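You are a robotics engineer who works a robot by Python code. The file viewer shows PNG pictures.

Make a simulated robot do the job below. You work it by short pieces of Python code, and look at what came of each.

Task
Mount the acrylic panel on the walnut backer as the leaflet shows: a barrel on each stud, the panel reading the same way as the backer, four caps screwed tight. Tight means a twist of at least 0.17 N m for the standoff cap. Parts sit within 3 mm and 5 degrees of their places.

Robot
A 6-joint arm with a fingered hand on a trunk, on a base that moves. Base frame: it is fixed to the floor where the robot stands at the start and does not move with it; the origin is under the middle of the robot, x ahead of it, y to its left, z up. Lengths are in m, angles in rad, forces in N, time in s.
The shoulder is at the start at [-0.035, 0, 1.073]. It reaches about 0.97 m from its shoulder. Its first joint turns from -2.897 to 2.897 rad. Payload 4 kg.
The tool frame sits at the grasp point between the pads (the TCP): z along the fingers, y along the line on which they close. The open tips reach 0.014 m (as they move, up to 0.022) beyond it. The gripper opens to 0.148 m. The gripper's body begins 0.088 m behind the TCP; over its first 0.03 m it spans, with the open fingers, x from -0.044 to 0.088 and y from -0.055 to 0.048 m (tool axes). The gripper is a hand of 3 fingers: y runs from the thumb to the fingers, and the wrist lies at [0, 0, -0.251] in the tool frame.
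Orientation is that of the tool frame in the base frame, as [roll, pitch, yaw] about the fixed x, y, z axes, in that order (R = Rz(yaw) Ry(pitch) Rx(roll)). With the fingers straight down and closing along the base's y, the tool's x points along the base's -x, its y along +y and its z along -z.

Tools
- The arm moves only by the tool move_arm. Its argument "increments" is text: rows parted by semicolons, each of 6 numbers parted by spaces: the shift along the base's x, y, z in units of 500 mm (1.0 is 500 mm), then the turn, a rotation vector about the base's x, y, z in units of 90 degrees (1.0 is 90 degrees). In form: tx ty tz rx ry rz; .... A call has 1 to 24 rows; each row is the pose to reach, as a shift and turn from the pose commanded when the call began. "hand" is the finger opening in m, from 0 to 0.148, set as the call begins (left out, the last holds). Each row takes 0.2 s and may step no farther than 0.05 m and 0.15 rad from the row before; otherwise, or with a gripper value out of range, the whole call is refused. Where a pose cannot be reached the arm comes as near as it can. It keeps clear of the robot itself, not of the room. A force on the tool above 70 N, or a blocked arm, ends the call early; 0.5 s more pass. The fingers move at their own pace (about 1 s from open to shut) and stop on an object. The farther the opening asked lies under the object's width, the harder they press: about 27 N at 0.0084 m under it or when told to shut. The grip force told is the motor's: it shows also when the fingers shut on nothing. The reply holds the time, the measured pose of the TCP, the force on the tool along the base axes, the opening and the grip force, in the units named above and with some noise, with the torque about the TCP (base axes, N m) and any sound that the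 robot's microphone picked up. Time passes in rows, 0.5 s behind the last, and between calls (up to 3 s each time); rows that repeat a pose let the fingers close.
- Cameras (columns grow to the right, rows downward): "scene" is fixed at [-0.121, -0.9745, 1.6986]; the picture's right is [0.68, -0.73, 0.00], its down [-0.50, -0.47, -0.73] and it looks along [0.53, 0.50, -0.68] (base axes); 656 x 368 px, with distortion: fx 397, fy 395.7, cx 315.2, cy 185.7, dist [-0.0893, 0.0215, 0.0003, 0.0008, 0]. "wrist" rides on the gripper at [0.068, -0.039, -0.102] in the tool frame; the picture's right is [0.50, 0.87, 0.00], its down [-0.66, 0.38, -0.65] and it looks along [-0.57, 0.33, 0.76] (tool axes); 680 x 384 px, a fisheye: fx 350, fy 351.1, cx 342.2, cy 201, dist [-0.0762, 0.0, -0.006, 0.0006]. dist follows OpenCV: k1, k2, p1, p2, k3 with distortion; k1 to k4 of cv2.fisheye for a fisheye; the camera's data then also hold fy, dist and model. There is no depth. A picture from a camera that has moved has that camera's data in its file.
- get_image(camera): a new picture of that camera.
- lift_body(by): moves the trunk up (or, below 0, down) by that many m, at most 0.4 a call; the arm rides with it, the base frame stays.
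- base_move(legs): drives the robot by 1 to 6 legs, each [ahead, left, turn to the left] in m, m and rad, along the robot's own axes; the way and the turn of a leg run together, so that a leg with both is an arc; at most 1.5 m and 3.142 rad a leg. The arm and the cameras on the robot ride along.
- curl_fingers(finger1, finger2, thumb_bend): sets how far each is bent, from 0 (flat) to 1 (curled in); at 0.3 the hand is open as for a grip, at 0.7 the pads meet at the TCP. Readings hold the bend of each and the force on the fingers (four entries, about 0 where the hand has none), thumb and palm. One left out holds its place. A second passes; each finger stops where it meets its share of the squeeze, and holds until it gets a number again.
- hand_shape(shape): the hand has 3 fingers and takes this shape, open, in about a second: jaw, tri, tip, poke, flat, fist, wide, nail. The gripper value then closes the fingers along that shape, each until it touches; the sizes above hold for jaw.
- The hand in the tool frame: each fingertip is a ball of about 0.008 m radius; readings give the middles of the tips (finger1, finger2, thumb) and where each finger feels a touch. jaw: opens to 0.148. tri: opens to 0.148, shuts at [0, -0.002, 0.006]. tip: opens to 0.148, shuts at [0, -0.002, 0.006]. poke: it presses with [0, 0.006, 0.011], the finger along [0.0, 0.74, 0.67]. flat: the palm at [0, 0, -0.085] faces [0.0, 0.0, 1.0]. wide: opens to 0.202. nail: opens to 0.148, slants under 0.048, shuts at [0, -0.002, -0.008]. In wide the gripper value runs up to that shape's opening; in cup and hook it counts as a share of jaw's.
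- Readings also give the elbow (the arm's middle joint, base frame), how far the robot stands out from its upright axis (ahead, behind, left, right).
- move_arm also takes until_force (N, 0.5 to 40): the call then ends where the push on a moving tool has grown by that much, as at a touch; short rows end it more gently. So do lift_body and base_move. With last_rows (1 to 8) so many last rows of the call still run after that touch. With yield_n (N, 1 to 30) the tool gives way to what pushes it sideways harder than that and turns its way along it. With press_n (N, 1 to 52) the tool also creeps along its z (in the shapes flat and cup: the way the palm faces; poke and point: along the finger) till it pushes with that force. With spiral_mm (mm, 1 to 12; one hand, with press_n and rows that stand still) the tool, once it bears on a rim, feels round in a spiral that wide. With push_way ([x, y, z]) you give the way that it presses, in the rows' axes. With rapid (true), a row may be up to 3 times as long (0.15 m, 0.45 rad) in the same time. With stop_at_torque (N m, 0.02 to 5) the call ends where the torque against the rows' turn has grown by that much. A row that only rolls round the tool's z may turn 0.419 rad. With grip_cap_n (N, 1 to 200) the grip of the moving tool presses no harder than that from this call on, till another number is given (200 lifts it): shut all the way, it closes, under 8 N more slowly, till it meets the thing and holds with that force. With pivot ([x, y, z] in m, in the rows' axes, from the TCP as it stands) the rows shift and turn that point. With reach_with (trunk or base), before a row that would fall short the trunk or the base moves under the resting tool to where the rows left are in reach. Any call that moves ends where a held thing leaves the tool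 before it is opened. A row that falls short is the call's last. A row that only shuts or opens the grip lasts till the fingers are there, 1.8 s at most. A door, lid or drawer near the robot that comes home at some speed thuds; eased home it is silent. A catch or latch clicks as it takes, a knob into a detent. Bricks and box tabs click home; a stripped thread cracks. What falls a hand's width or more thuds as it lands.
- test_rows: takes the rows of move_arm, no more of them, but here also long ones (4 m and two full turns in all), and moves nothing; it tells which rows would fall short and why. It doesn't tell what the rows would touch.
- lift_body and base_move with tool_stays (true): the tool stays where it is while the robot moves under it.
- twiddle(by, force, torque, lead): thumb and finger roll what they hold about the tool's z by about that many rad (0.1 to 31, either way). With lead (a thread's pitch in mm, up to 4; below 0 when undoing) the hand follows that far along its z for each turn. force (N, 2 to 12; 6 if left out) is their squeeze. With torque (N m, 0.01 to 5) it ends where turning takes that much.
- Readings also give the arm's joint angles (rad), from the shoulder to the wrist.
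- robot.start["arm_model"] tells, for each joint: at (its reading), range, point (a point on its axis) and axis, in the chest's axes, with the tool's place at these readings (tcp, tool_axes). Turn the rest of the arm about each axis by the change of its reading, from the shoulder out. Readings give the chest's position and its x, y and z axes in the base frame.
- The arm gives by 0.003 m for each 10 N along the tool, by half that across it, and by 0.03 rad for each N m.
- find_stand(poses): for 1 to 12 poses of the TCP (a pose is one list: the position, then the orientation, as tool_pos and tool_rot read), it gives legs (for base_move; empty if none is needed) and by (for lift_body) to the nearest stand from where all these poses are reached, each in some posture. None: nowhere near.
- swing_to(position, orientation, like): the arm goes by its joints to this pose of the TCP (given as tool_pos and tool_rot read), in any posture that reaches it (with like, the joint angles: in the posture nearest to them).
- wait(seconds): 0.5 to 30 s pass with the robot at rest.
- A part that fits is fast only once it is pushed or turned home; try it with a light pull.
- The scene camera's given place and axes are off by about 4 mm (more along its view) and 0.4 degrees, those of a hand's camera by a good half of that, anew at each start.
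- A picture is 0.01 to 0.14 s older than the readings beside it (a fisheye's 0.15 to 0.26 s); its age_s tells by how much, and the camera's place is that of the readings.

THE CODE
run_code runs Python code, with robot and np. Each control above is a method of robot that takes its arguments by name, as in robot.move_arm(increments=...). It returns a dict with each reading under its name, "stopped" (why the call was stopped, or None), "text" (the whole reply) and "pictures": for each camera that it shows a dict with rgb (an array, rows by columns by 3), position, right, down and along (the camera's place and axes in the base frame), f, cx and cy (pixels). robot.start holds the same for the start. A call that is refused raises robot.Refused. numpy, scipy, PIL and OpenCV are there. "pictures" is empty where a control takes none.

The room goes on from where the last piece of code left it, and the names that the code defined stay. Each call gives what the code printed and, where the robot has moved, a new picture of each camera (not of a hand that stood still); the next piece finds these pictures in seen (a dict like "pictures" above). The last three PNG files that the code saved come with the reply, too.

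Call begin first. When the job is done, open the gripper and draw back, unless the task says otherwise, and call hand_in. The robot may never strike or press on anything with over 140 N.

Request:
begin()

```text
The code runs in /workdir/runs/start0.
t: 0.0
tool_pos: [0.0865, -0.4144, 1.2205]
tool_rot: [3.142, -0.001, 3.14]
wrist_force: [0.6, -0.6, -0.6]
wrist_torque: [-0.04, -0.02, 0.0]
finger_gap: 0.1479
gripper_force: 0.0
shape: jaw
bend: [0.3, 0.3, 0.3]
finger forces: [0.0, 0.0, 0.0, 0.1, 0.0, 0.0]
fingertips: [[0.0709, 0.0413, 0.0064], [-0.0713, 0.0415, 0.0059], [0.0001, -0.0819, 0.0057]]
joint angles: [1.442, 0.091, 0.0, 1.464, 0.168, 1.566, -3.011]
elbow: [0.0379, -0.0721, 1.4309]
trunk travel left (down, up): [-0.225, 0.092]
robot x, y, heading: [-0.001, 0.0016, -0.002]
stands out: [0.26, 0.302, 0.36, 0.504]
chest position: [-0.064, -0.0011, 1.0777]
chest axes: [[0.9857, 0.0, -0.1686], [0.0, 1.0, 0.0], [0.1686, 0.0, 0.9857]]
at 0 s; pictures: scene, wrist
```

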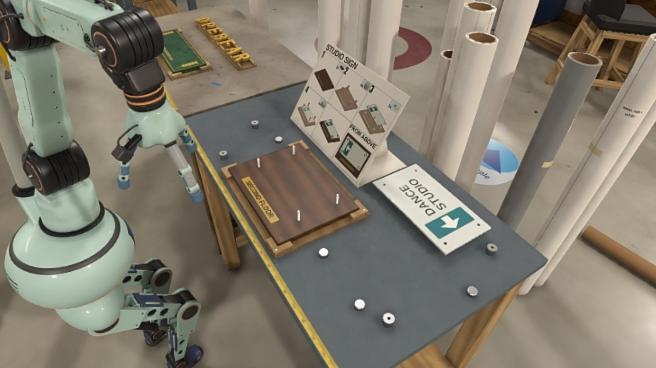

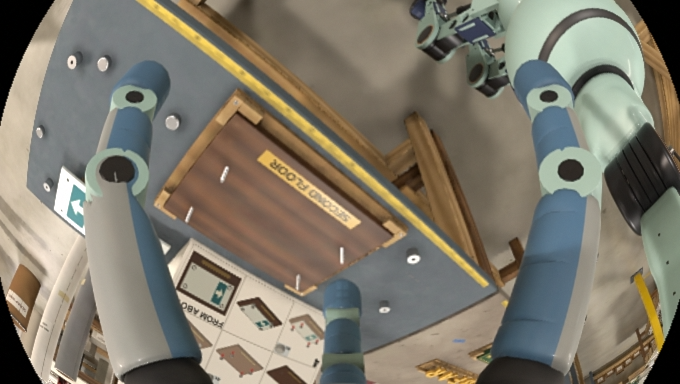

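```python
import cv2, json
from PIL import Image
print(robot.start.keys())
for k,v in robot.start.items():
    if k not in('pictures','text'): print(k,v)
for c,p in robot.start['pictures'].items():
    print(c,{k:v for k,v in p.items() if k!='rgb'})
im=robot.start['pictures']['scene']['rgb']
Image.fromarray(im[20:220,260:440]).resize((1080,1200),Image.LANCZOS).save('a.png')
Image.fromarray(im[90:350,180:540]).resize((1440,1040),Image.LANCZOS).save('b.png')
```

```text
dict_keys(['stopped', 'text', 't', 'tool_pos', 'tool_rot', 'wrist_force', 'wrist_torque', 'finger_gap', 'gripper_force', 'shape', 'bend', 'finger forces', 'fingertips', 'joint angles', 'elbow', 'trunk travel left (down, up)', 'robot x, y, heading', 'stands out', 'chest position', 'chest axes', 'pictures', 'arm_model'])
stopped None
t 0.0
tool_pos [0.0865, -0.4144, 1.2205]
tool_rot [3.142, -0.001, 3.14]
wrist_force [0.6, -0.6, -0.6]
wrist_torque [-0.04, -0.02, 0.0]
finger_gap 0.1479
gripper_force 0.0
shape jaw
bend [0.3, 0.3, 0.3]
finger forces [0.0, 0.0, 0.0, 0.1, 0.0, 0.0]
fingertips [[0.0709, 0.0413, 0.0064], [-0.0713, 0.0415, 0.0059], [0.0001, -0.0819, 0.0057]]
joint angles [1.442, 0.091, 0.0, 1.464, 0.168, 1.566, -3.011]
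elbow [0.0379, -0.0721, 1.4309]
trunk travel left (down, up) [-0.225, 0.092]
robot x, y, heading [-0.001, 0.0016, -0.002]
stands out [0.26, 0.302, 0.36, 0.504]
chest position [-0.064, -0.0011, 1.0777]
chest axes [[0.9857, 0.0, -0.1686], [0.0, 1.0, 0.0], [0.1686, 0.0, 0.9857]]
arm_model {'at': [1.44129, 0.09023, 0.0, 1.46416, 0.16755, 1.56521, -3.00999], 'range': [[-2.86234, 2.86234], [-1.46608, 2.05949], [0.0, 0.0], [0.03491, 2.56563], [-2.86234, 2.86234], [-2.00713, 2.00713], [-3.00197, 3.00197]], 'point': [[0.03, 0.0, -0.1675], [0.03, 0.0, 0.0], [0.0313, -0.01, 0.1119], [0.0392, -0.071, 0.3694], [0.0534, -0.1801, 0.4093], [0.0838, -0.4131, 0.4131], [0.0955, -0.4131, 0.3441]], 'axis': [[0.0, 0.0, -1.0], [0.9916, 0.1291, 0.0], [0.0, 0.0, 0.0], [0.9916, 0.1291, 0.0], [0.1291, -0.9915, 0.0164], [0.9774, 0.13, 0.1668], [0.1682, -0.0001, -0.9857]], 'slides': [False, False, False, False, False, False, False], 'tcp': [0.1259, -0.4131, 0.166], 'tool_axes': [[-0.9857, 0.0013, -0.1682], [0.0013, 1.0, 0.0001], [0.1682, -0.0001, -0.9857]]}
scene {'position': array([-0.121 , -0.9745,  1.6986]), 'right': array([ 0.6838, -0.7297,  0.    ]), 'down': array([-0.4987, -0.4674, -0.73  ]), 'along': array([ 0.5326,  0.4991, -0.6835]), 'f': 397.0, 'cx': 315.2, 'cy': 185.7, 'fy': 395.7, 'dist': array([-0.0893,  0.0215,  0.0003,  0.0008,  0.    ]), 'model': 'radial', 'age_s': 0.042}
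wrist {'position': array([ 0.0187, -0.4533,  1.3212]), 'right': array([-4.984e-01,  8.670e-01, -1.000e-04]), 'down': array([0.6554, 0.3768, 0.6545]), 'along': array([ 0.5675,  0.3261, -0.7561]), 'f': 350.0, 'cx': 342.2, 'cy': 201.0, 'fy': 351.1, 'dist': array([-0.0762,  0.    , -0.006 ,  0.0006]), 'model': 'fisheye', 'age_s': 0.168}
at 0 s; pictures: a.png, b.png
```

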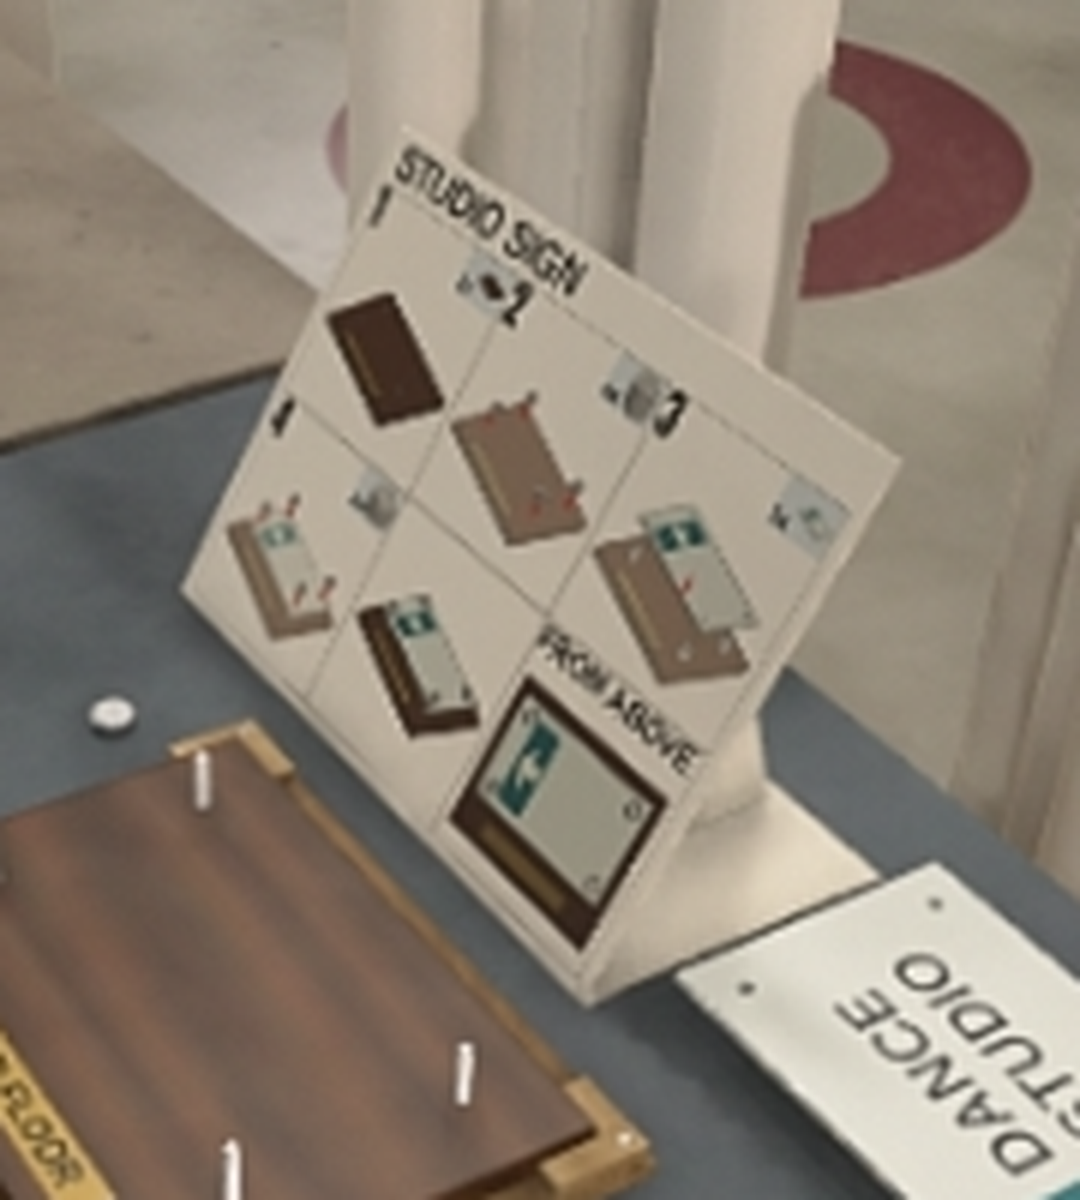

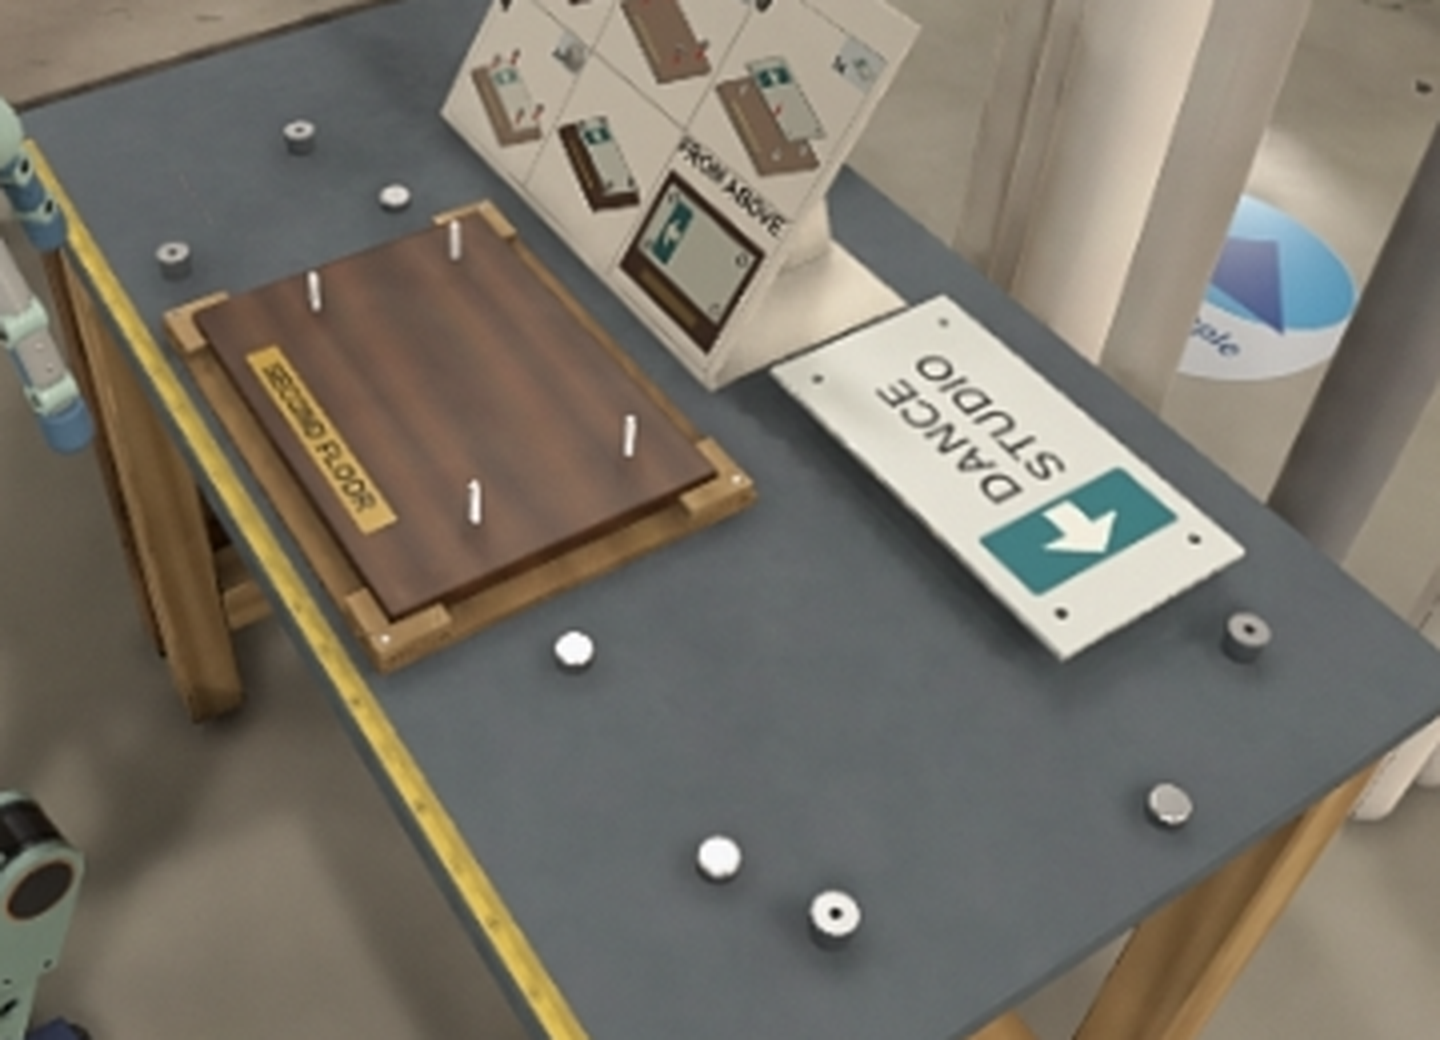

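```python
from scipy.spatial.transform import Rotation as Rot
np.set_printoptions(precision=4,suppress=True,linewidth=150)
def Kof(p): return np.array([[p['f'],0,p['cx']],[0,p.get('fy',p['f']),p['cy']],[0,0,1.]])
def Rof(p): return np.array([p['right'],p['down'],p['along']]).T
def ray(p,uv):
    pts=np.array(uv,float).reshape(-1,1,2)
    if p['model']=='fisheye': n=cv2.fisheye.undistortPoints(pts,Kof(p),np.array(p['dist'],float).reshape(4,1))
    else: n=cv2.undistortPoints(pts,Kof(p),np.array(p['dist'],float))
    n=n.reshape(-1,2); d=np.c_[n,np.ones(len(n))]@Rof(p).T
    d/=np.linalg.norm(d,axis=1)[:,None]
    return d if np.ndim(uv)>1 else d[0]
def proj(p,X):
    X=np.array(X,float); one=X.ndim==1
    c=(X.reshape(-1,3)-p['position'])@Rof(p)
    if p['model']=='fisheye':
        r=np.hypot(c[:,0],c[:,1]); th=np.arctan2(r,c[:,2]); k=p['dist']
        td=th*(1+k[0]*th**2+k[1]*th**4+k[2]*th**6+k[3]*th**8); s=td/np.maximum(r,1e-12)
        uv=np.c_[p['f']*c[:,0]*s+p['cx'],p['fy']*c[:,1]*s+p['cy']]
    else:
        uv=cv2.projectPoints(c.reshape(-1,1,3),np.zeros(3),np.zeros(3),Kof(p),np.array(p['dist'],float))[0].reshape(-1,2)
    return uv[0] if one else uv
def onz(p,uv,z):
    d=ray(p,uv); o=np.array(p['position'])
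    return o+d*((z-o[2])/d[...,2])[...,None] if d.ndim>1 else o+d*(z-o[2])/d[2]
def tri(obs):
    A=np.zeros((3,3));b=np.zeros(3)
    for p,uv in obs:
        d=ray(p,uv);M=np.eye(3)-np.outer(d,d);A+=M;b+=M@p['position']
    X=np.linalg.solve(A,b)
    return X,[np.round(proj(p,X)-uv,1) for p,uv in obs]
S0=robot.start['pictures']['scene'];W0=robot.start['pictures']['wrist']
def b2s(x,y): return (180+(x+.5)/4-.5,90+(y+.5)/4-.5)
for n,s,w in [('stud FL top',b2s(314,274),(342,248)),('stud BL top',b2s(455,224),(298,276)),('stud FR top',b2s(475,483),(226,167)),('stud BR top',b2s(631,418),(191,207)),
  ('barrel L1',b2s(173,252),(414,258)),('barrel L2',b2s(299,130),(385,309)),('cap R1',b2s(574,648),(172,122)),('cap R2',b2s(718,857),(103,63)),('barrel R',b2s(836,913),(72,61)),('cap R3',b2s(1170,802),(39,132)),('barrel R4',b2s(1248,630),(46,186))]:
    print(n,*tri([(S0,s),(W0,w)]))
Image.fromarray(W0['rgb']).resize((1360,768),Image.LANCZOS).save('a.png')
```

```text
stud FL top [ 0.4295 -0.218   0.9278] [array([-1.,  6.]), array([-0.2, 10.4])]
stud BL top [ 0.5549 -0.245   0.9192] [array([-0.3,  5.8]), array([0.7, 9. ])]
stud FR top [ 0.3573 -0.4578  0.9326] [array([-2.3,  5.5]), array([-2.3, 10.5])]
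stud BR top [ 0.4793 -0.4893  0.9228] [array([-1.7,  6.1]), array([-1.1, 10.1])]
barrel L1 [ 0.4107 -0.0617  0.8886] [array([-0. ,  2.5]), array([0.5, 4. ])]
barrel L2 [0.6069 0.0087 0.8799] [array([0.5, 2. ]), array([1. , 2.6])]
cap R1 [ 0.3373 -0.5698  0.8928] [array([-0.7,  1.6]), array([-0.7,  2.8])]
cap R2 [ 0.2858 -0.7276  0.8909] [array([-0.7,  1.2]), array([-0.6,  1.8])]
barrel R [ 0.2983 -0.7994  0.899 ] [array([-0.7,  1.3]), array([-0.6,  1.8])]
cap R3 [ 0.4948 -0.9022  0.8901] [array([-0.4,  1.2]), array([-0.2,  1.3])]
barrel R4 [ 0.6389 -0.8807  0.8988] [array([-0.3,  1.3]), array([-0.1,  1.4])]
at 0 s; pictures: a.png
```

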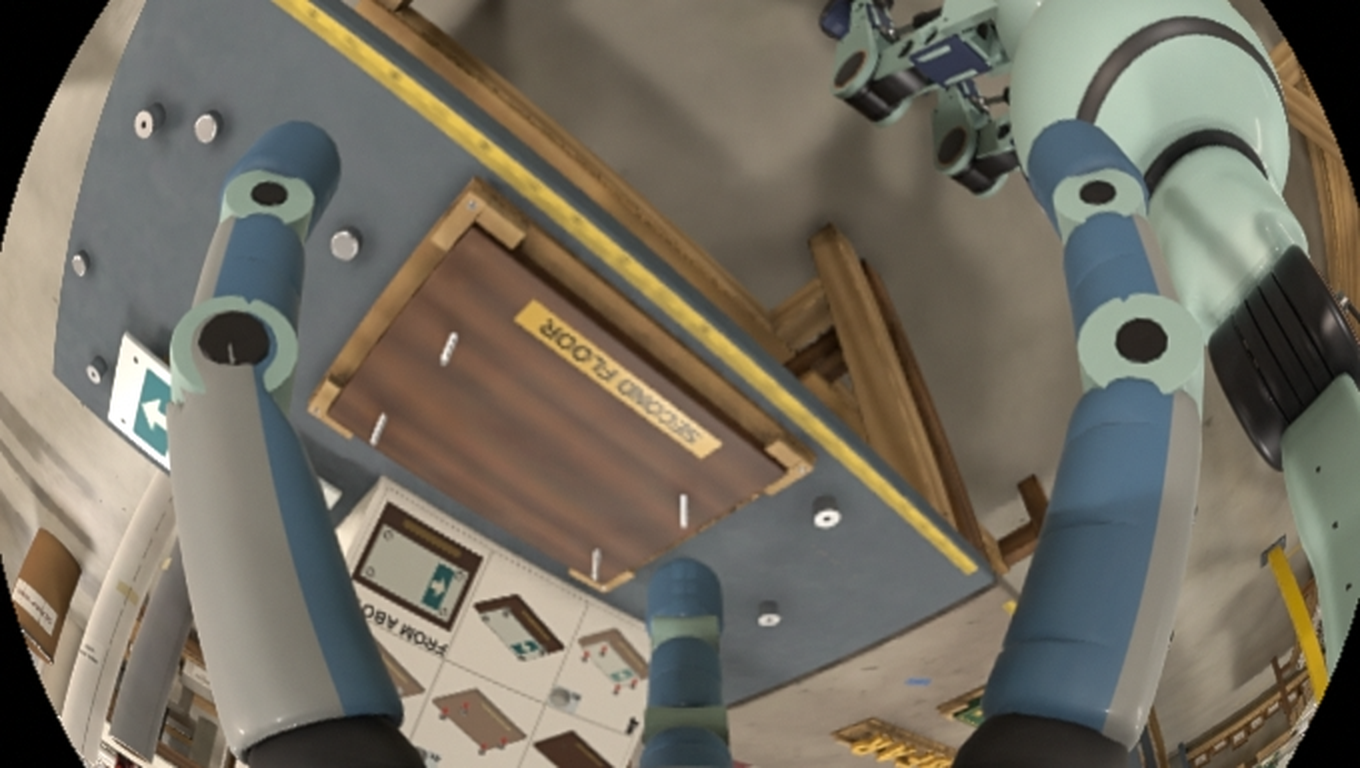

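```python
zt=0.878
for n,uv in [('front-left',(186,122)),('front mid',(266,270)),('front near',(327,367)),('back right',(548,261)),('right edge',(418,352)),('back left',(305,81)),('leaflet R',b2s(712,390)),('leaflet L',b2s(440,113)),
  ('jig FR',b2s(385,672)),('jig BR',b2s(757,495))]:
    print(n,onz(S0,uv,zt))
for z in (0.885,0.90,0.92):
    P=np.array([onz(S0,b2s(*uv),z) for uv in [(770,370),(943,294),(1245,550),(1063,660)]])
    H=np.array([onz(S0,b2s(*uv),z) for uv in [(818,379),(944,322),(1195,539),(1061,613)]])
    print(z,P,[np.linalg.norm(P[i]-P[i-1]).round(4) for i in range(4)],[np.linalg.norm(H[i]-H[i-1]).round(4) for i in range(4)])
for n,s,w in [('stud FL top',b2s(314,274),(342,262)),('stud BL top',b2s(455,224),(298,289)),('stud FR top',b2s(475,483),(222,181)),('stud BR top',b2s(631,418),(187,221)),
   ('panel corner',b2s(1245,550),(54,208)),('panel corner2',b2s(1063,660),(62,166))]:
    print(n,*tri([(S0,s),(W0,w)]))
for pos in [(0.607,0.009,0.89),(0.41,-0.06,0.89),(0.64,-0.88,0.89),(0.495,-0.9,0.89),(0.55,-0.245,0.93),(0.55,-0.7,0.9)]:
    r=robot.find_stand(poses=[list(pos)+[np.pi,0,1.2]])
    print(pos,r['text'])
```

```text
front-left [0.4438 0.2114 0.878 ]
front mid [ 0.2117 -0.4958  0.878 ]
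front near [ 0.1358 -0.7669  0.878 ]
back right [ 0.7211 -1.0085  0.878 ]
right edge [ 0.2901 -0.8874  0.878 ]
back left [0.9658 0.1035 0.878 ]
leaflet R [ 0.6013 -0.4729  0.878 ]
leaflet L [ 0.7234 -0.0529  0.878 ]
jig FR [ 0.2544 -0.4858  0.878 ]
jig BR [ 0.5383 -0.564   0.878 ]
0.885 [[ 0.6426 -0.4955  0.885 ]
 [ 0.8106 -0.5423  0.885 ]
 [ 0.7205 -0.8453  0.885 ]
 [ 0.5517 -0.7994  0.885 ]] [np.float64(0.3172), np.float64(0.1744), np.float64(0.3161), np.float64(0.1749)] [np.float64(0.2616), np.float64(0.1268), np.float64(0.2641), np.float64(0.1264)]
0.9 [[ 0.6285 -0.5043  0.9   ]
 [ 0.7935 -0.5503  0.9   ]
 [ 0.705  -0.8477  0.9   ]
 [ 0.5393 -0.8026  0.9   ]] [np.float64(0.3114), np.float64(0.1712), np.float64(0.3103), np.float64(0.1717)] [np.float64(0.2568), np.float64(0.1244), np.float64(0.2592), np.float64(0.124)]
0.92 [[ 0.6098 -0.5161  0.92  ]
 [ 0.7706 -0.5609  0.92  ]
 [ 0.6843 -0.8509  0.92  ]
 [ 0.5228 -0.8069  0.92  ]] [np.float64(0.3036), np.float64(0.1669), np.float64(0.3025), np.float64(0.1674)] [np.float64(0.2503), np.float64(0.1213), np.float64(0.2527), np.float64(0.1209)]
stud FL top [ 0.4399 -0.2109  0.9333] [array([-0.1,  2. ]), array([0.3, 3.3])]
stud BL top [ 0.5598 -0.2424  0.9314] [array([0.1, 1.7]), array([0.5, 2.5])]
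stud FR top [ 0.3648 -0.4569  0.9401] [array([-0.6,  1.9]), array([-0.5,  3.5])]
stud BR top [ 0.4834 -0.4898  0.9365] [array([-0.4,  1.9]), array([-0.1,  3.1])]
panel corner [ 0.6914 -0.8507  0.9077] [array([-0.3,  1.6]), array([-0.1,  1.7])]
panel corner2 [ 0.5311 -0.8049  0.907 ] [array([-0.2,  0.8]), array([-0.1,  1. ])]
(0.607, 0.009, 0.89) legs: [[0.075, 0.0, 0.0]]
by: 0.0
(0.41, -0.06, 0.89) legs: []
by: 0.0
(0.64, -0.88, 0.89) legs: [[0.225, -0.45, 0.0]]
by: -0.1
(0.495, -0.9, 0.89) legs: [[0.225, -0.45, 0.0]]
by: -0.1
(0.55, -0.245, 0.93) legs: [[0.075, 0.0, 0.0]]
by: 0.0
(0.55, -0.7, 0.9) legs: [[0.15, -0.375, 0.0]]
by: 0.0
at 0 s; pictures: scene, wrist
```

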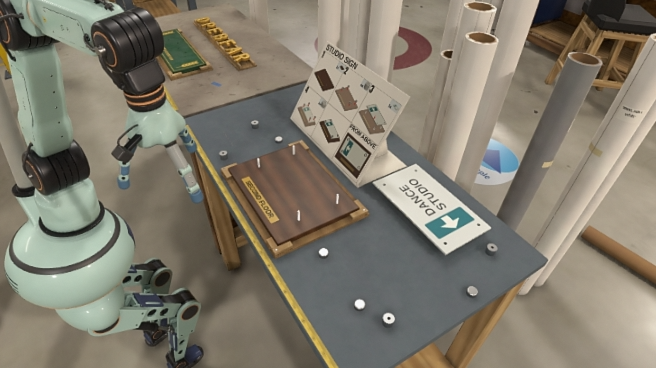

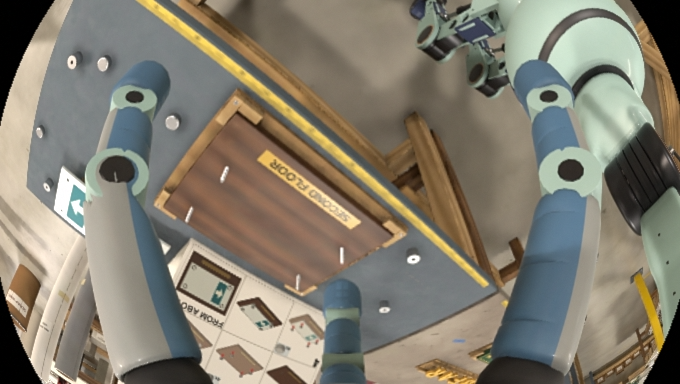

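```python
LOG=[]
last=robot.start
def Rm(rpy): return Rot.from_euler('xyz',rpy).as_matrix()
def Rdown(yaw): return Rm([np.pi,0,yaw])
def upd(r):
    global last
    last=r; LOG.append({k:v for k,v in r.items() if k!='pictures'}); return r
def brief(r=None):
    r=r or last
    print('t',r.get('t'),'pos',r['tool_pos'],'rot',r['tool_rot'],'F',r['wrist_force'],'T',r['wrist_torque'],'gap',r['finger_gap'],'grip',r['gripper_force'],'stop',r['stopped'])
def body(r=None):
    r=r or last
    for k in ('joint angles','elbow','trunk travel left (down, up)','robot x, y, heading','stands out','chest position','chest axes'): print(' ',k,r.get(k))
def rows2s(rows): return '; '.join(' '.join('%.6f'%x for x in list(np.array(r[:3])/0.5)+list(np.array(r[3:])/(np.pi/2))) for r in rows)
r=upd(robot.lift_body(by=-0.1)); print(r['text'])
```

```text
t: 1.8
tool_pos: [0.0931, -0.4124, 1.1201]
tool_rot: [3.141, -0.023, 3.132]
wrist_force: [-0.9, -0.8, -0.5]
wrist_torque: [-0.01, 0.04, -0.04]
finger_gap: 0.1479
gripper_force: 0.0
shape: jaw
bend: [0.3, 0.3, 0.3]
finger forces: [0.1, 0.1, 0.1, 0.1, 0.0, 0.1]
fingertips: [[0.0709, 0.0413, 0.0064], [-0.0713, 0.0415, 0.0059], [0.0001, -0.0819, 0.0057]]
joint angles: [1.443, 0.089, 0.0, 1.471, 0.182, 1.557, -3.005]
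elbow: [0.05, -0.0695, 1.3392]
trunk travel left (down, up): [-0.125, 0.192]
robot x, y, heading: [-0.001, 0.0016, -0.002]
stands out: [0.26, 0.317, 0.36, 0.504]
chest position: [-0.0643, -0.0016, 0.9842]
chest axes: [[0.9789, 0.0, -0.2045], [0.0, 1.0, 0.0], [0.2045, 0.0, 0.9789]]
at 2 s; pictures: scene, wrist
```

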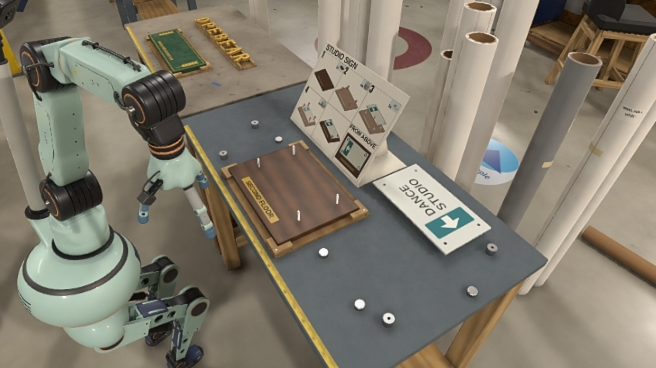

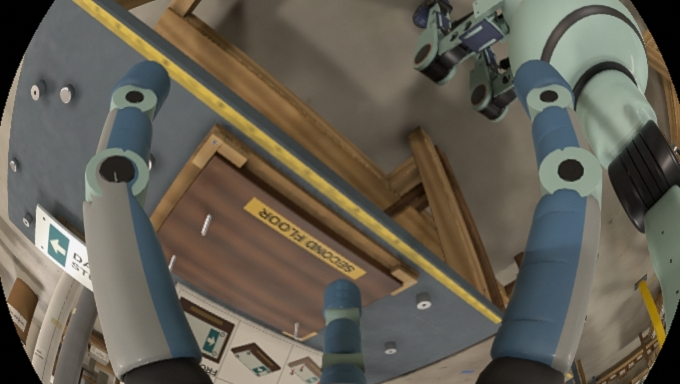

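```python
r=upd(robot.lift_body(by=0.1)); brief(); body()
def cur():
    return np.array(last['tool_pos'],float),Rm(last['tool_rot'])
def plan(p0,R0,p1,R1,step=0.03,rstep=0.12,rv=None):
    dp=np.array(p1)-p0
    if rv is None: rv=Rot.from_matrix(R1@R0.T).as_rotvec()
    n=int(max(1,np.ceil(np.linalg.norm(dp)/step),np.ceil(np.linalg.norm(rv)/rstep)))
    return [np.r_[dp*(i+1)/n,rv*(i+1)/n] for i in range(n)]
def mv(rows,**kw):
    return upd(robot.move_arm(increments=rows2s(rows),**kw))
def goto(p1,R1=None,step=0.03,rstep=0.12,rv=None,hold=1,quiet=False,**kw):
    p0,R0=cur()
    if R1 is None: R1=R0
    rows=plan(p0,R0,p1,R1,step,rstep,rv)
    base=np.zeros(6)
    while rows:
        ch=rows[:22]; rows=rows[22:]
        rel=[x-base for x in ch]; base=ch[-1]
        if not rows: rel+= [rel[-1]]*hold
        r=mv(rel,**kw)
        if r['stopped']: print('STOPPED',r['stopped']); break
    if not quiet: brief()
    return r
def test(p1,R1,rv=None):
    p0,R0=cur()
    rows=plan(p0,R0,p1,R1,0.1,0.3,rv)
    return robot.test_rows(increments=rows2s(rows))['text']
TH=-0.288
U=np.array([np.cos(TH),np.sin(TH),0]);V=np.array([-np.sin(TH),np.cos(TH),0]);Z=np.array([0,0,1.])
def uv2(u,v,z): return u*U+v*V+z*Z
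print(test([0.40,-0.33,1.15],Rdown(np.pi/2)))
```

```text
t 3.6 pos [0.0928, -0.413, 1.2188] rot [3.141, -0.023, 3.132] F [-0.5, -0.8, -0.9] T [0.0, -0.01, -0.02] gap 0.1479 grip 0.1 stop None
  joint angles [1.412, 0.096, 0.0, 1.456, 0.145, 1.567, -2.974]
  elbow [0.0393, -0.0753, 1.4349]
  trunk travel left (down, up) [-0.225, 0.092]
  robot x, y, heading [-0.001, 0.0016, -0.002]
  stands out [0.26, 0.303, 0.359, 0.504]
  chest position [-0.0653, 0.0002, 1.0776]
  chest axes [[0.9857, 0.0, -0.1684], [0.0, 1.0, 0.0], [0.1684, 0.0, 0.9857]]
every row is in reach
fingertips at the last pose, as now bent (base frame): [[0.442, -0.259, 1.144], [0.442, -0.401, 1.144], [0.319, -0.33, 1.144]]
at 4 s; pictures: scene, wrist
```

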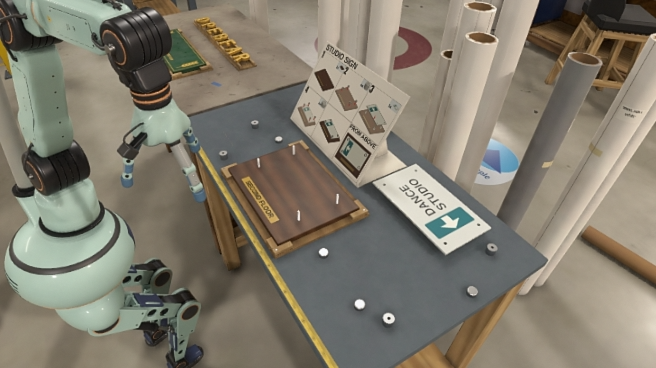

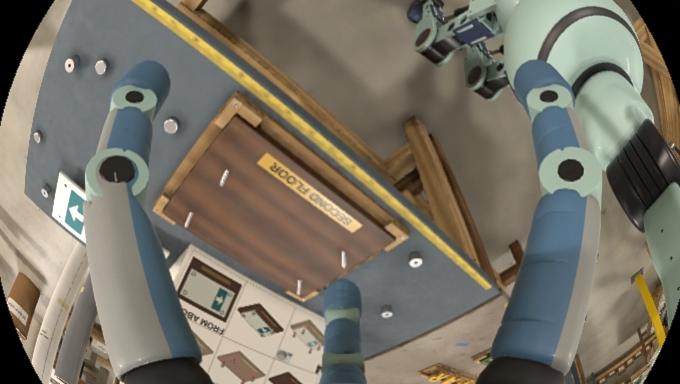

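```python
def snap(cam='wrist',settle=0):
    if settle: upd(robot.wait(seconds=settle))
    r=robot.get_image(camera=cam)
    p=r['pictures'][cam]
    if 'tool_pos' in r: p['tool_pos']=np.array(r['tool_pos']);p['tool_rot']=np.array(r['tool_rot'])
    else: p['tool_pos']=np.array(last['tool_pos']);p['tool_rot']=np.array(last['tool_rot'])
    return p
def show(p,name='a.png',s=2,box=None,rot=False):
    im=p['rgb'] if isinstance(p,dict) else p
    if box: im=im[max(box[1],0):box[3],max(box[0],0):box[2]]
    I=Image.fromarray(im).resize((int(im.shape[1]*s),int(im.shape[0]*s)),Image.LANCZOS)
    if rot: I=I.rotate(180)
    I.save(name)
R1=Rot.from_rotvec(-0.35*V).as_matrix()@Rdown(2.33)
print(test(uv2(0.53,-0.14,1.08),R1))
goto(uv2(0.53,-0.14,1.08),R1)
r=robot.get_image(camera='wrist'); print(r.keys(), r['text'])
P1=snap(settle=0.5); show(P1,rot=True)
```

```text
every row is in reach
fingertips at the last pose, as now bent (base frame): [[0.455, -0.206, 1.06], [0.546, -0.307, 1.102], [0.415, -0.343, 1.06]]
t 7.2 pos [0.4683, -0.2843, 1.077] rot [2.966, 0.303, 2.308] F [-0.2, -0.1, -0.3] T [0.02, -0.01, -0.03] gap 0.1479 grip 0.0 stop None
dict_keys(['stopped', 'text', 'taken', 'pictures']) taken
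at 8 s; pictures: scene, wrist, a.png
```

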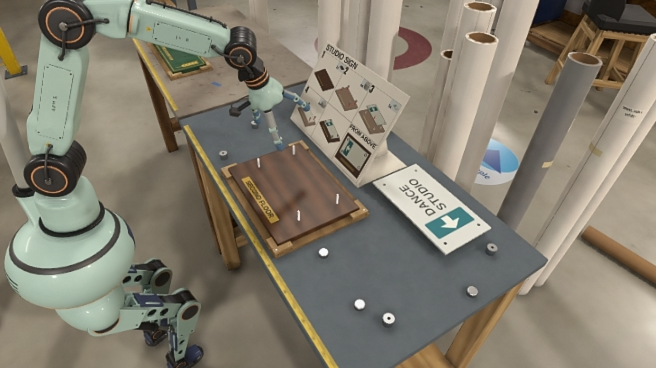

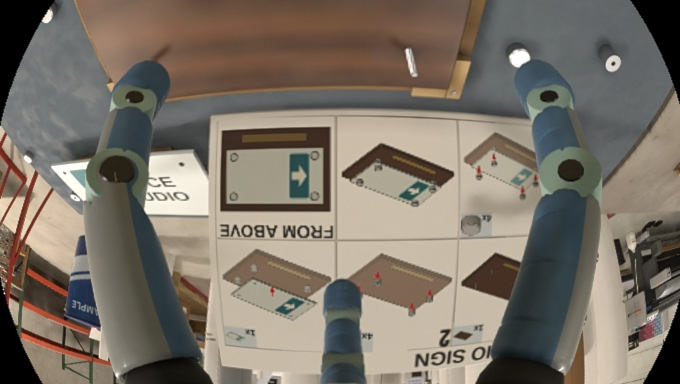

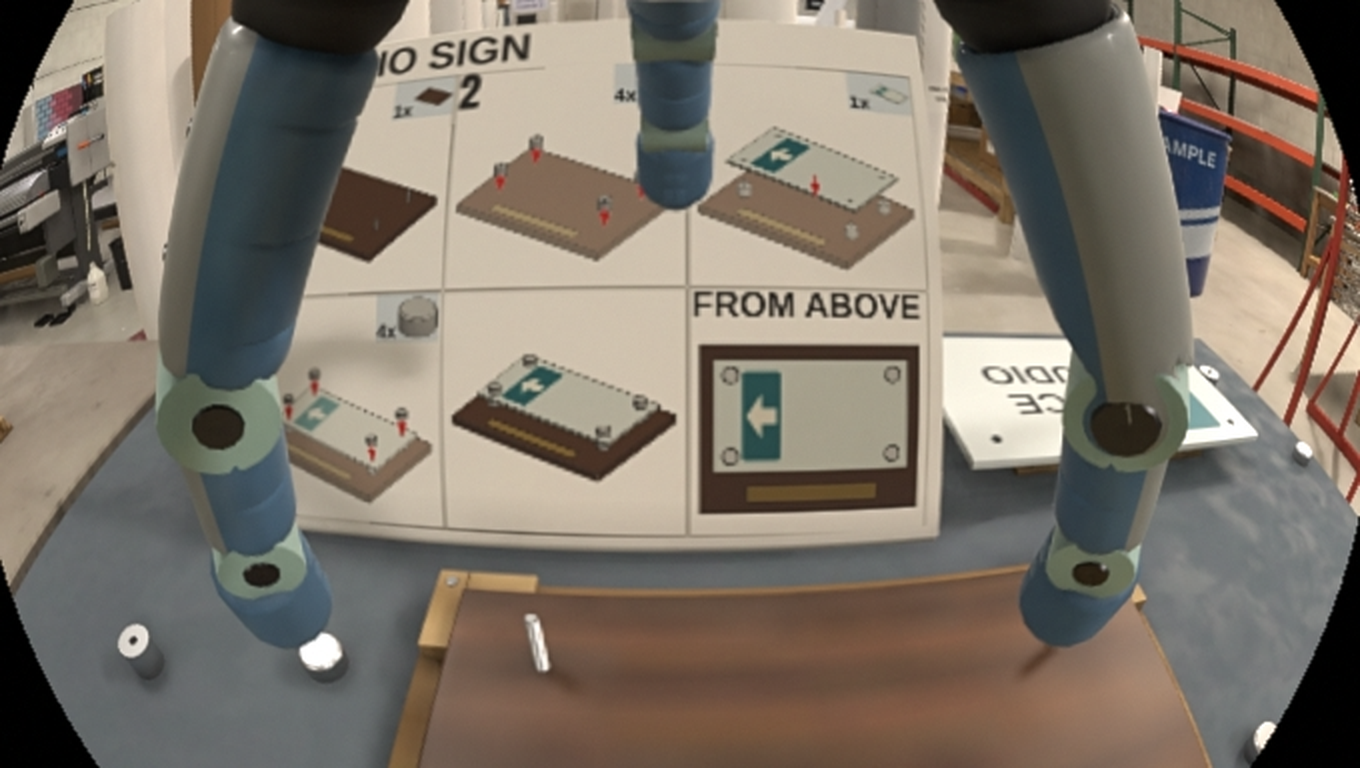

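```python
def touv(X): X=np.array(X); return np.stack([X@U,X@V,X[...,2]],-1)
Sn=seen['scene']
show(Sn,'a.png',4,(0,150,300,368))
show(W0,'b.png',3,(330,0,680,330))
for n,uv in [('left leg foot',(233,268)),('foot R',(192,360)),('foot L',(155,338))]:
    print(n,onz(Sn,uv,0),touv(onz(Sn,uv,0)))
print('leg',*tri([(S0,(233,268)),(W0,(413,114))]))
print('knee R',*tri([(S0,(190,310)),(W0,(425,36))]))
print('knee L',*tri([(S0,(161,274)),(W0,(476,76))]))
print('right leg top',touv(onz(Sn,(505,300),0.84)))
```

```text
left leg foot [ 0.4584  0.1493 -0.    ] [ 0.3971  0.2734 -0.    ]
foot R [ 0.0287 -0.1022  0.    ] [ 0.0565 -0.0899  0.    ]
foot L [-0.0313  0.1036  0.    ] [-0.0594  0.0905  0.    ]
leg [0.4257 0.1053 0.0658] [array([-1.6,  1.3]), array([-1.4,  1.8])]
knee R [ 0.0892 -0.165   0.4289] [array([-0.7,  0.3]), array([-0.7,  0.5])]
knee L [ 0.0898 -0.0077  0.494 ] [array([-0.,  0.]), array([-0.,  0.])]
right leg top [ 0.8189 -0.7712  0.84  ]
at 8 s; pictures: a.png, b.png
```

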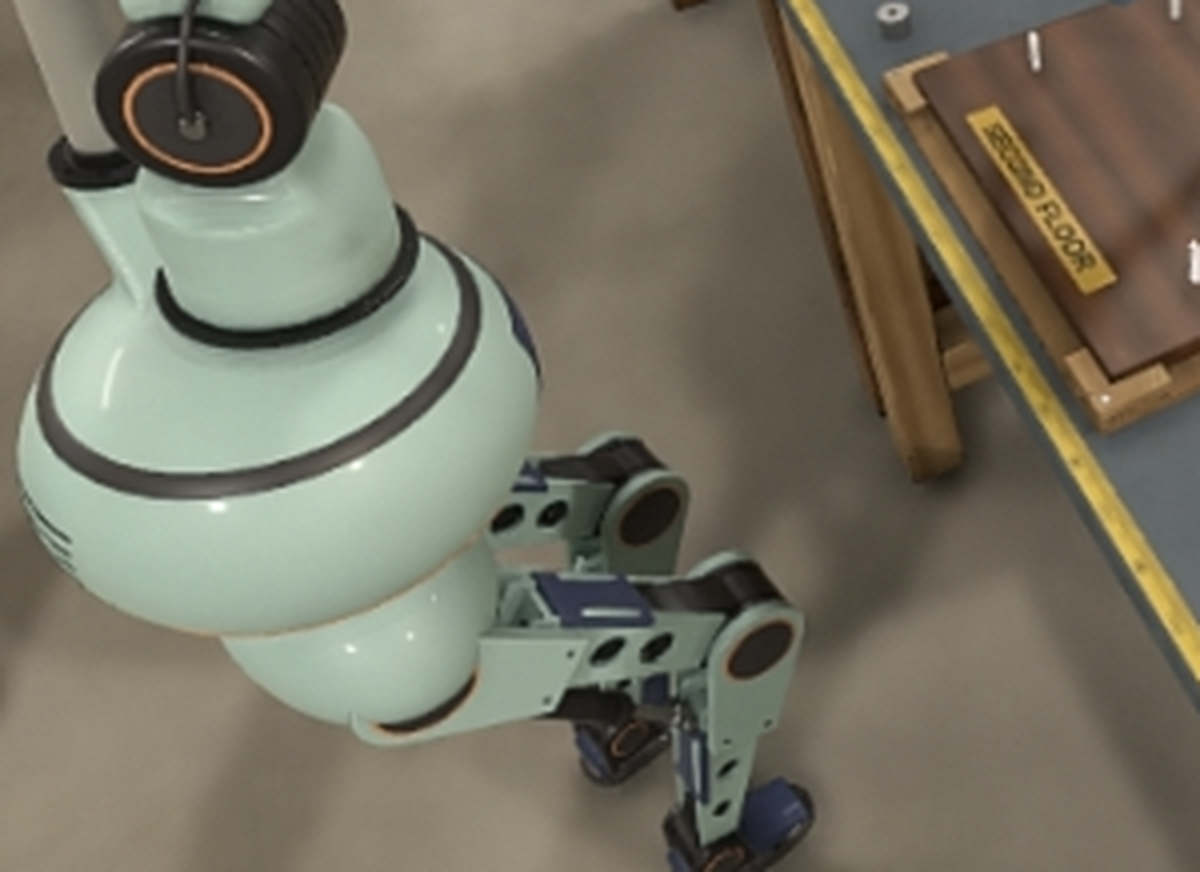

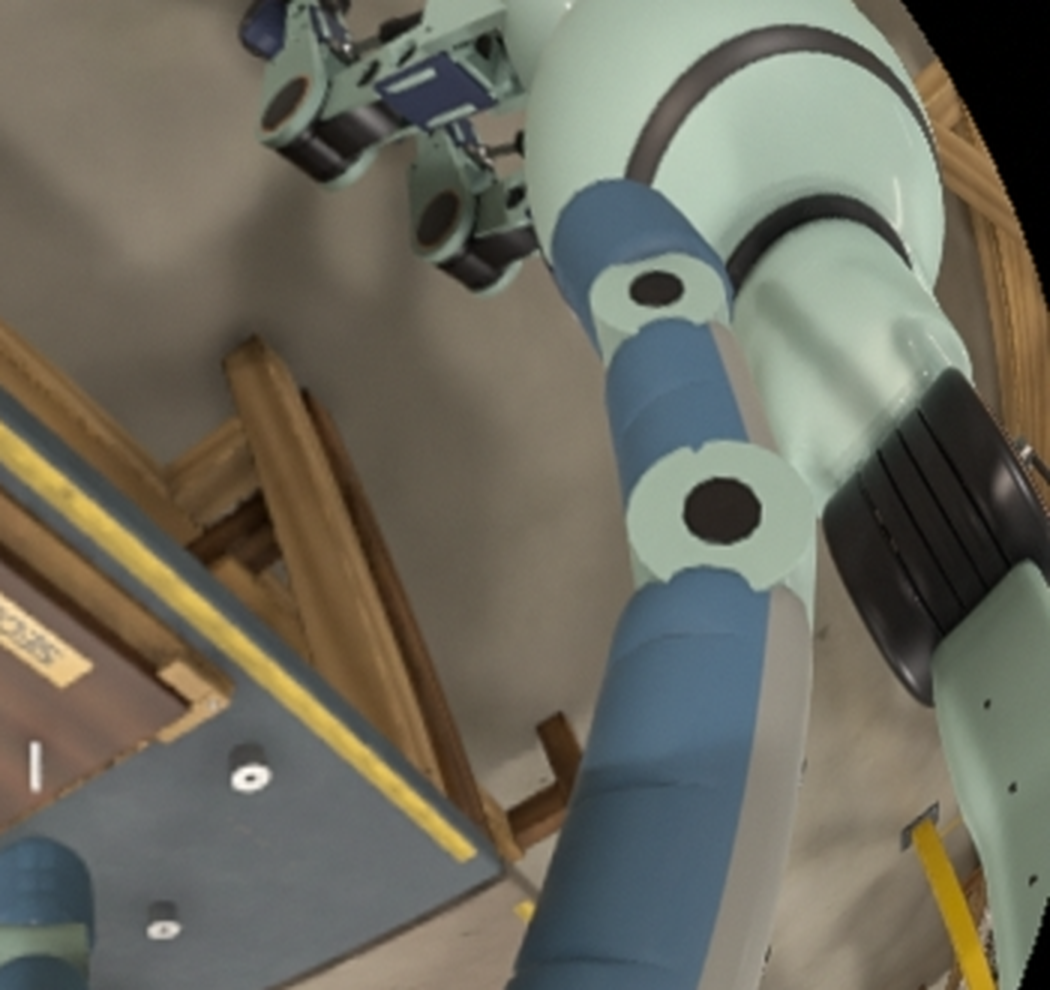

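```python
goto(np.array([0.36,-0.08,1.13]),Rdown(np.pi/2+0.6))
r=upd(robot.base_move(legs=[[0,0,-0.286],[0,-0.2,0]])); brief(); body(); print(r['text'][:200])
```

```text
t 9.7 pos [0.3619, -0.083, 1.1331] rot [-3.141, 0.007, 2.165] F [-0.2, 0.0, 0.7] T [0.0, -0.01, -0.02] gap 0.1479 grip 0.0 stop None
t 12.9 pos [0.2677, -0.3751, 1.133] rot [3.14, 0.002, 1.886] F [-0.2, 0.3, 0.0] T [-0.03, 0.0, 0.0] gap 0.1479 grip 0.1 stop None
  joint angles [0.239, -0.103, 0.0, 1.791, 0.04, 1.286, -0.843]
  elbow [-0.0285, -0.2013, 1.4404]
  trunk travel left (down, up) [-0.224, 0.092]
  robot x, y, heading [-0.0554, -0.1939, -0.281]
  stands out [0.447, 0.303, 0.358, 0.26]
  chest position [-0.1183, -0.1776, 1.0772]
  chest axes [[0.9467, -0.2742, -0.1689], [0.2784, 0.9605, 0.0008], [0.162, -0.0478, 0.9856]]
t: 12.9
tool_pos: [0.2677, -0.3751, 1.133]
tool_rot: [3.14, 0.002, 1.886]
wrist_force: [-0.2, 0.3, 0.0]
wrist_torque: [-0.03, 0.0, 0.0]
finger_gap: 0.1479
gripper_force: 0.1
shape: jaw
bend: [0.3, 0.3
at 13 s; pictures: scene, wrist
```

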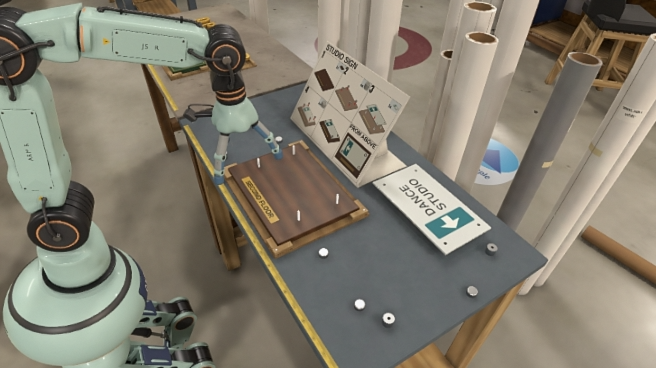

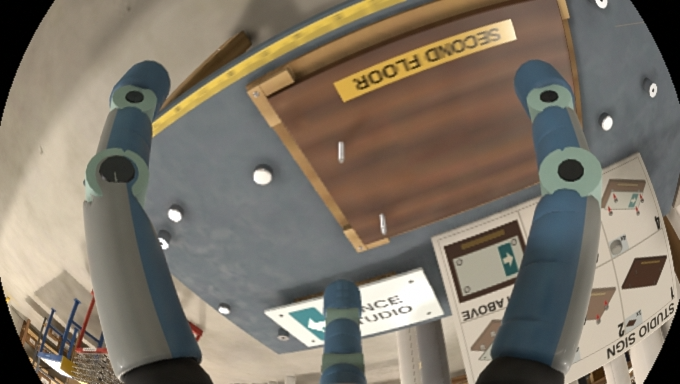

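```python
def bpose():
    x,y,h=last['robot x, y, heading']; return touv([x,y,0])[:2],h
for i in range(3):
    t0=last['t']; r=upd(robot.base_move(legs=[[0.045,0,0]])); print(round(r['t']-t0,2),r['stopped'],bpose(),r['stands out'], [l for l in r['text'].split('\n') if l.split(':')[0] not in robot.start])
    if r['stopped']: break
```

```text
1.2 None (array([ 0.0517, -0.2058]), -0.284) [0.448, 0.302, 0.359, 0.26] []
1.4 None (array([ 0.0905, -0.2025]), -0.286) [0.446, 0.303, 0.36, 0.26] []
1.2 None (array([ 0.1379, -0.2036]), -0.281) [0.448, 0.302, 0.359, 0.26] []
at 17 s; pictures: scene, wrist
```

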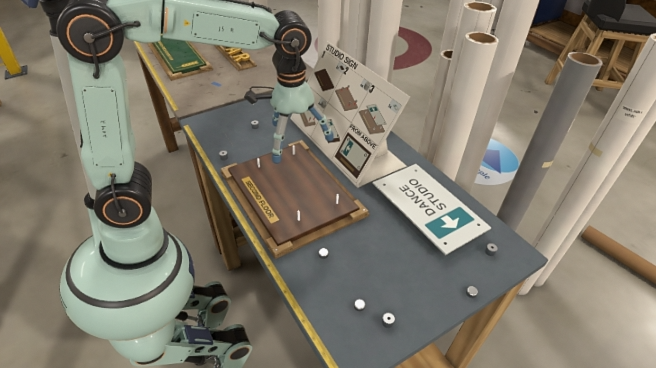

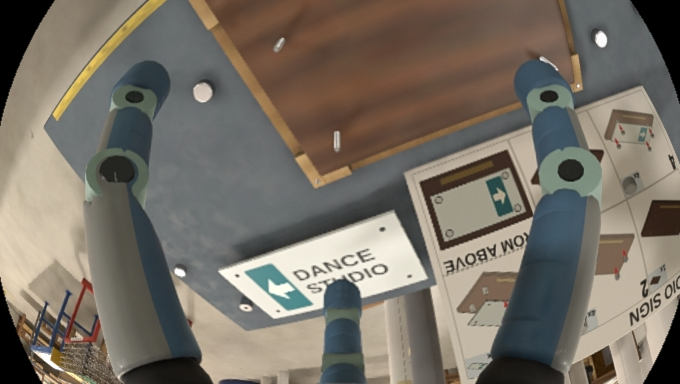

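```python
goto(uv2(0.50,-0.36,1.01),Rdown(2.4))
for i in range(5):
    upd(robot.wait(seconds=0.5)); p=robot.get_image(camera='wrist')['pictures']['wrist']
    print(last['tool_pos'],last['tool_rot'],p['position'],p['along'],p['age_s'],last['joint angles'])
```

```text
t 18.3 pos [0.3771, -0.4855, 1.01] rot [3.137, -0.002, 2.4] F [-0.3, -0.2, 0.6] T [-0.01, -0.02, 0.02] gap 0.1479 grip 0.1 stop None
[0.3773, -0.4856, 1.0101] [3.138, 0.001, 2.398] [ 0.2999 -0.4689  1.1108] [ 0.6402 -0.1396 -0.7555] 0.187 [0.421, 0.077, 0.0, 1.95, 0.087, 0.962, -1.576]
[0.3774, -0.4856, 1.0101] [3.138, 0.001, 2.398] [ 0.2999 -0.4689  1.1108] [ 0.6401 -0.1398 -0.7555] 0.199 [0.421, 0.077, 0.0, 1.95, 0.087, 0.962, -1.574]
[0.3774, -0.4856, 1.0101] [3.138, 0.001, 2.398] [ 0.2999 -0.469   1.1108] [ 0.6401 -0.1398 -0.7555] 0.177 [0.421, 0.077, 0.0, 1.95, 0.087, 0.962, -1.574]
[0.3773, -0.4856, 1.0101] [3.138, 0.001, 2.398] [ 0.2999 -0.4689  1.1108] [ 0.6401 -0.1398 -0.7555] 0.188 [0.421, 0.077, 0.0, 1.95, 0.087, 0.962, -1.574]
[0.3773, -0.4856, 1.0101] [3.138, 0.001, 2.398] [ 0.2999 -0.4689  1.1108] [ 0.6401 -0.1398 -0.7555] 0.199 [0.421, 0.077, 0.0, 1.95, 0.087, 0.962, -1.574]
at 21 s; pictures: scene, wrist
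```

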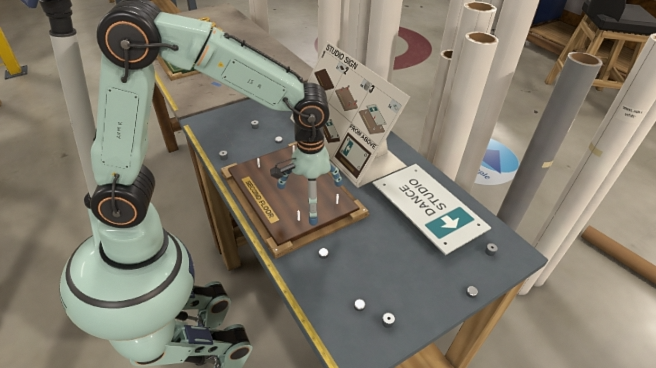

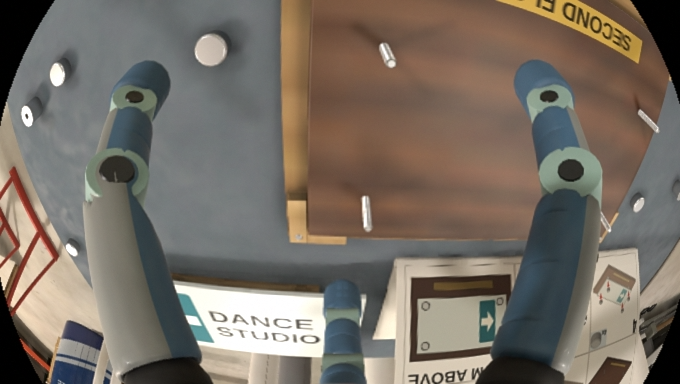

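```python
CD=np.array([-0.068,0.039,0.102]);CD/=np.linalg.norm(CD)
VIEWS=[]
def yaw_now(): 
    R=cur()[1]; return np.arctan2(R[1,0],R[0,0])
def azim(p):
    c=np.array(last['chest position']); return np.arctan2(p[1]-c[1],p[0]-c[0])
def yaw_unwrapped():
    # yaw consistent with wrist roll joint
    q=last['joint angles']; y=yaw_now(); est=np.pi/2+last['robot x, y, heading'][2]-q[0]-q[6]
    return y+2*np.pi*np.round((est-y)/(2*np.pi))
def godown(p,yaw,**kw):
    """tool straight down at yaw (unwrapped), turning the right way round"""
    p0,R0=cur(); y0=yaw_unwrapped()
    while abs(yaw-y0)>2.5:
        ym=y0+np.sign(yaw-y0)*min(2.0,abs(yaw-y0)/2); f=abs(ym-y0)/abs(yaw-y0)
        k2=dict(kw);k2.update(quiet=True,hold=0)
        goto(p0+(np.array(p)-p0)*f,Rdown(ym),**k2); p0,R0=cur(); y0=yaw_unwrapped()
    return goto(p,Rdown(yaw),**kw)
def look(X,yaw,d=0.2,tag=''):
    R=Rdown(yaw); p=np.array(X)-(d-0.129)*(R@CD)
    godown(p,yaw,quiet=True)
    s=snap(settle=0.6); s['tag']=tag; s['base']=last['robot x, y, heading']; s['q']=last['joint angles']; VIEWS.append(s); return s
def sheet(ps,name='a.png',cols=2,s=1):
    ims=[cv2.resize(p['rgb'] if isinstance(p,dict) else p,None,fx=s,fy=s,interpolation=cv2.INTER_CUBIC) for p in ps]
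    while len(ims)%cols: ims.append(np.zeros_like(ims[0]))
    Image.fromarray(np.vstack([np.hstack(ims[i:i+cols]) for i in range(0,len(ims),cols)])).save(name)
XFR=uv2(0.48,-0.335,0.935)
for y in (3.4,2.4,1.4,0.4,-0.6,-1.6):
    look(XFR,y,0.21,'FR'); brief(); print(last['joint angles'])
sheet(VIEWS)
```

```text
t 23.7 pos [0.3297, -0.4921, 0.9985] rot [3.141, 0.001, -2.88] F [0.2, -0.3, -0.8] T [0.01, -0.01, -0.03] gap 0.1479 grip 0.1 stop None
[0.513, 0.024, 0.0, 2.066, 0.106, 0.906, -2.688]
t 26.7 pos [0.3163, -0.4473, 0.9987] rot [-3.135, -0.002, 2.398] F [-0.1, 0.5, 0.3] T [-0.02, 0.01, 0.02] gap 0.1479 grip 0.0 stop None
[0.44, -0.075, 0.0, 2.187, 0.087, 0.88, -1.599]
t 29.5 pos [0.3482, -0.4117, 1.0001] rot [-3.14, 0.0, 1.399] F [0.0, 0.4, 0.3] T [0.01, 0.0, -0.02] gap 0.1479 grip 0.1 stop None
[0.298, -0.075, 0.0, 2.173, 0.065, 0.883, -0.445]
t 32.2 pos [0.3944, -0.4172, 0.9982] rot [3.136, -0.003, 0.4] F [-0.5, -0.4, 0.8] T [-0.01, 0.02, 0.01] gap 0.1479 grip 0.0 stop None
[0.243, 0.026, 0.0, 2.044, 0.049, 0.902, 0.621]
t 35.1 pos [0.4142, -0.4634, 0.9991] rot [-3.141, 0.006, -0.6] F [-0.4, 0.5, 0.9] T [-0.02, 0.01, -0.01] gap 0.1479 grip 0.1 stop None
[0.316, 0.127, 0.0, 1.902, 0.066, 0.958, 1.539]
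t 37.9 pos [0.3885, -0.5001, 0.9993] rot [-3.14, 0.002, -1.597] F [0.2, 0.6, 0.4] T [0.0, 0.01, 0.0] gap 0.1479 grip 0.0 stop None
[0.426, 0.133, 0.0, 1.902, 0.089, 0.953, 2.414]
at 38 s; pictures: scene, wrist, a.png
```

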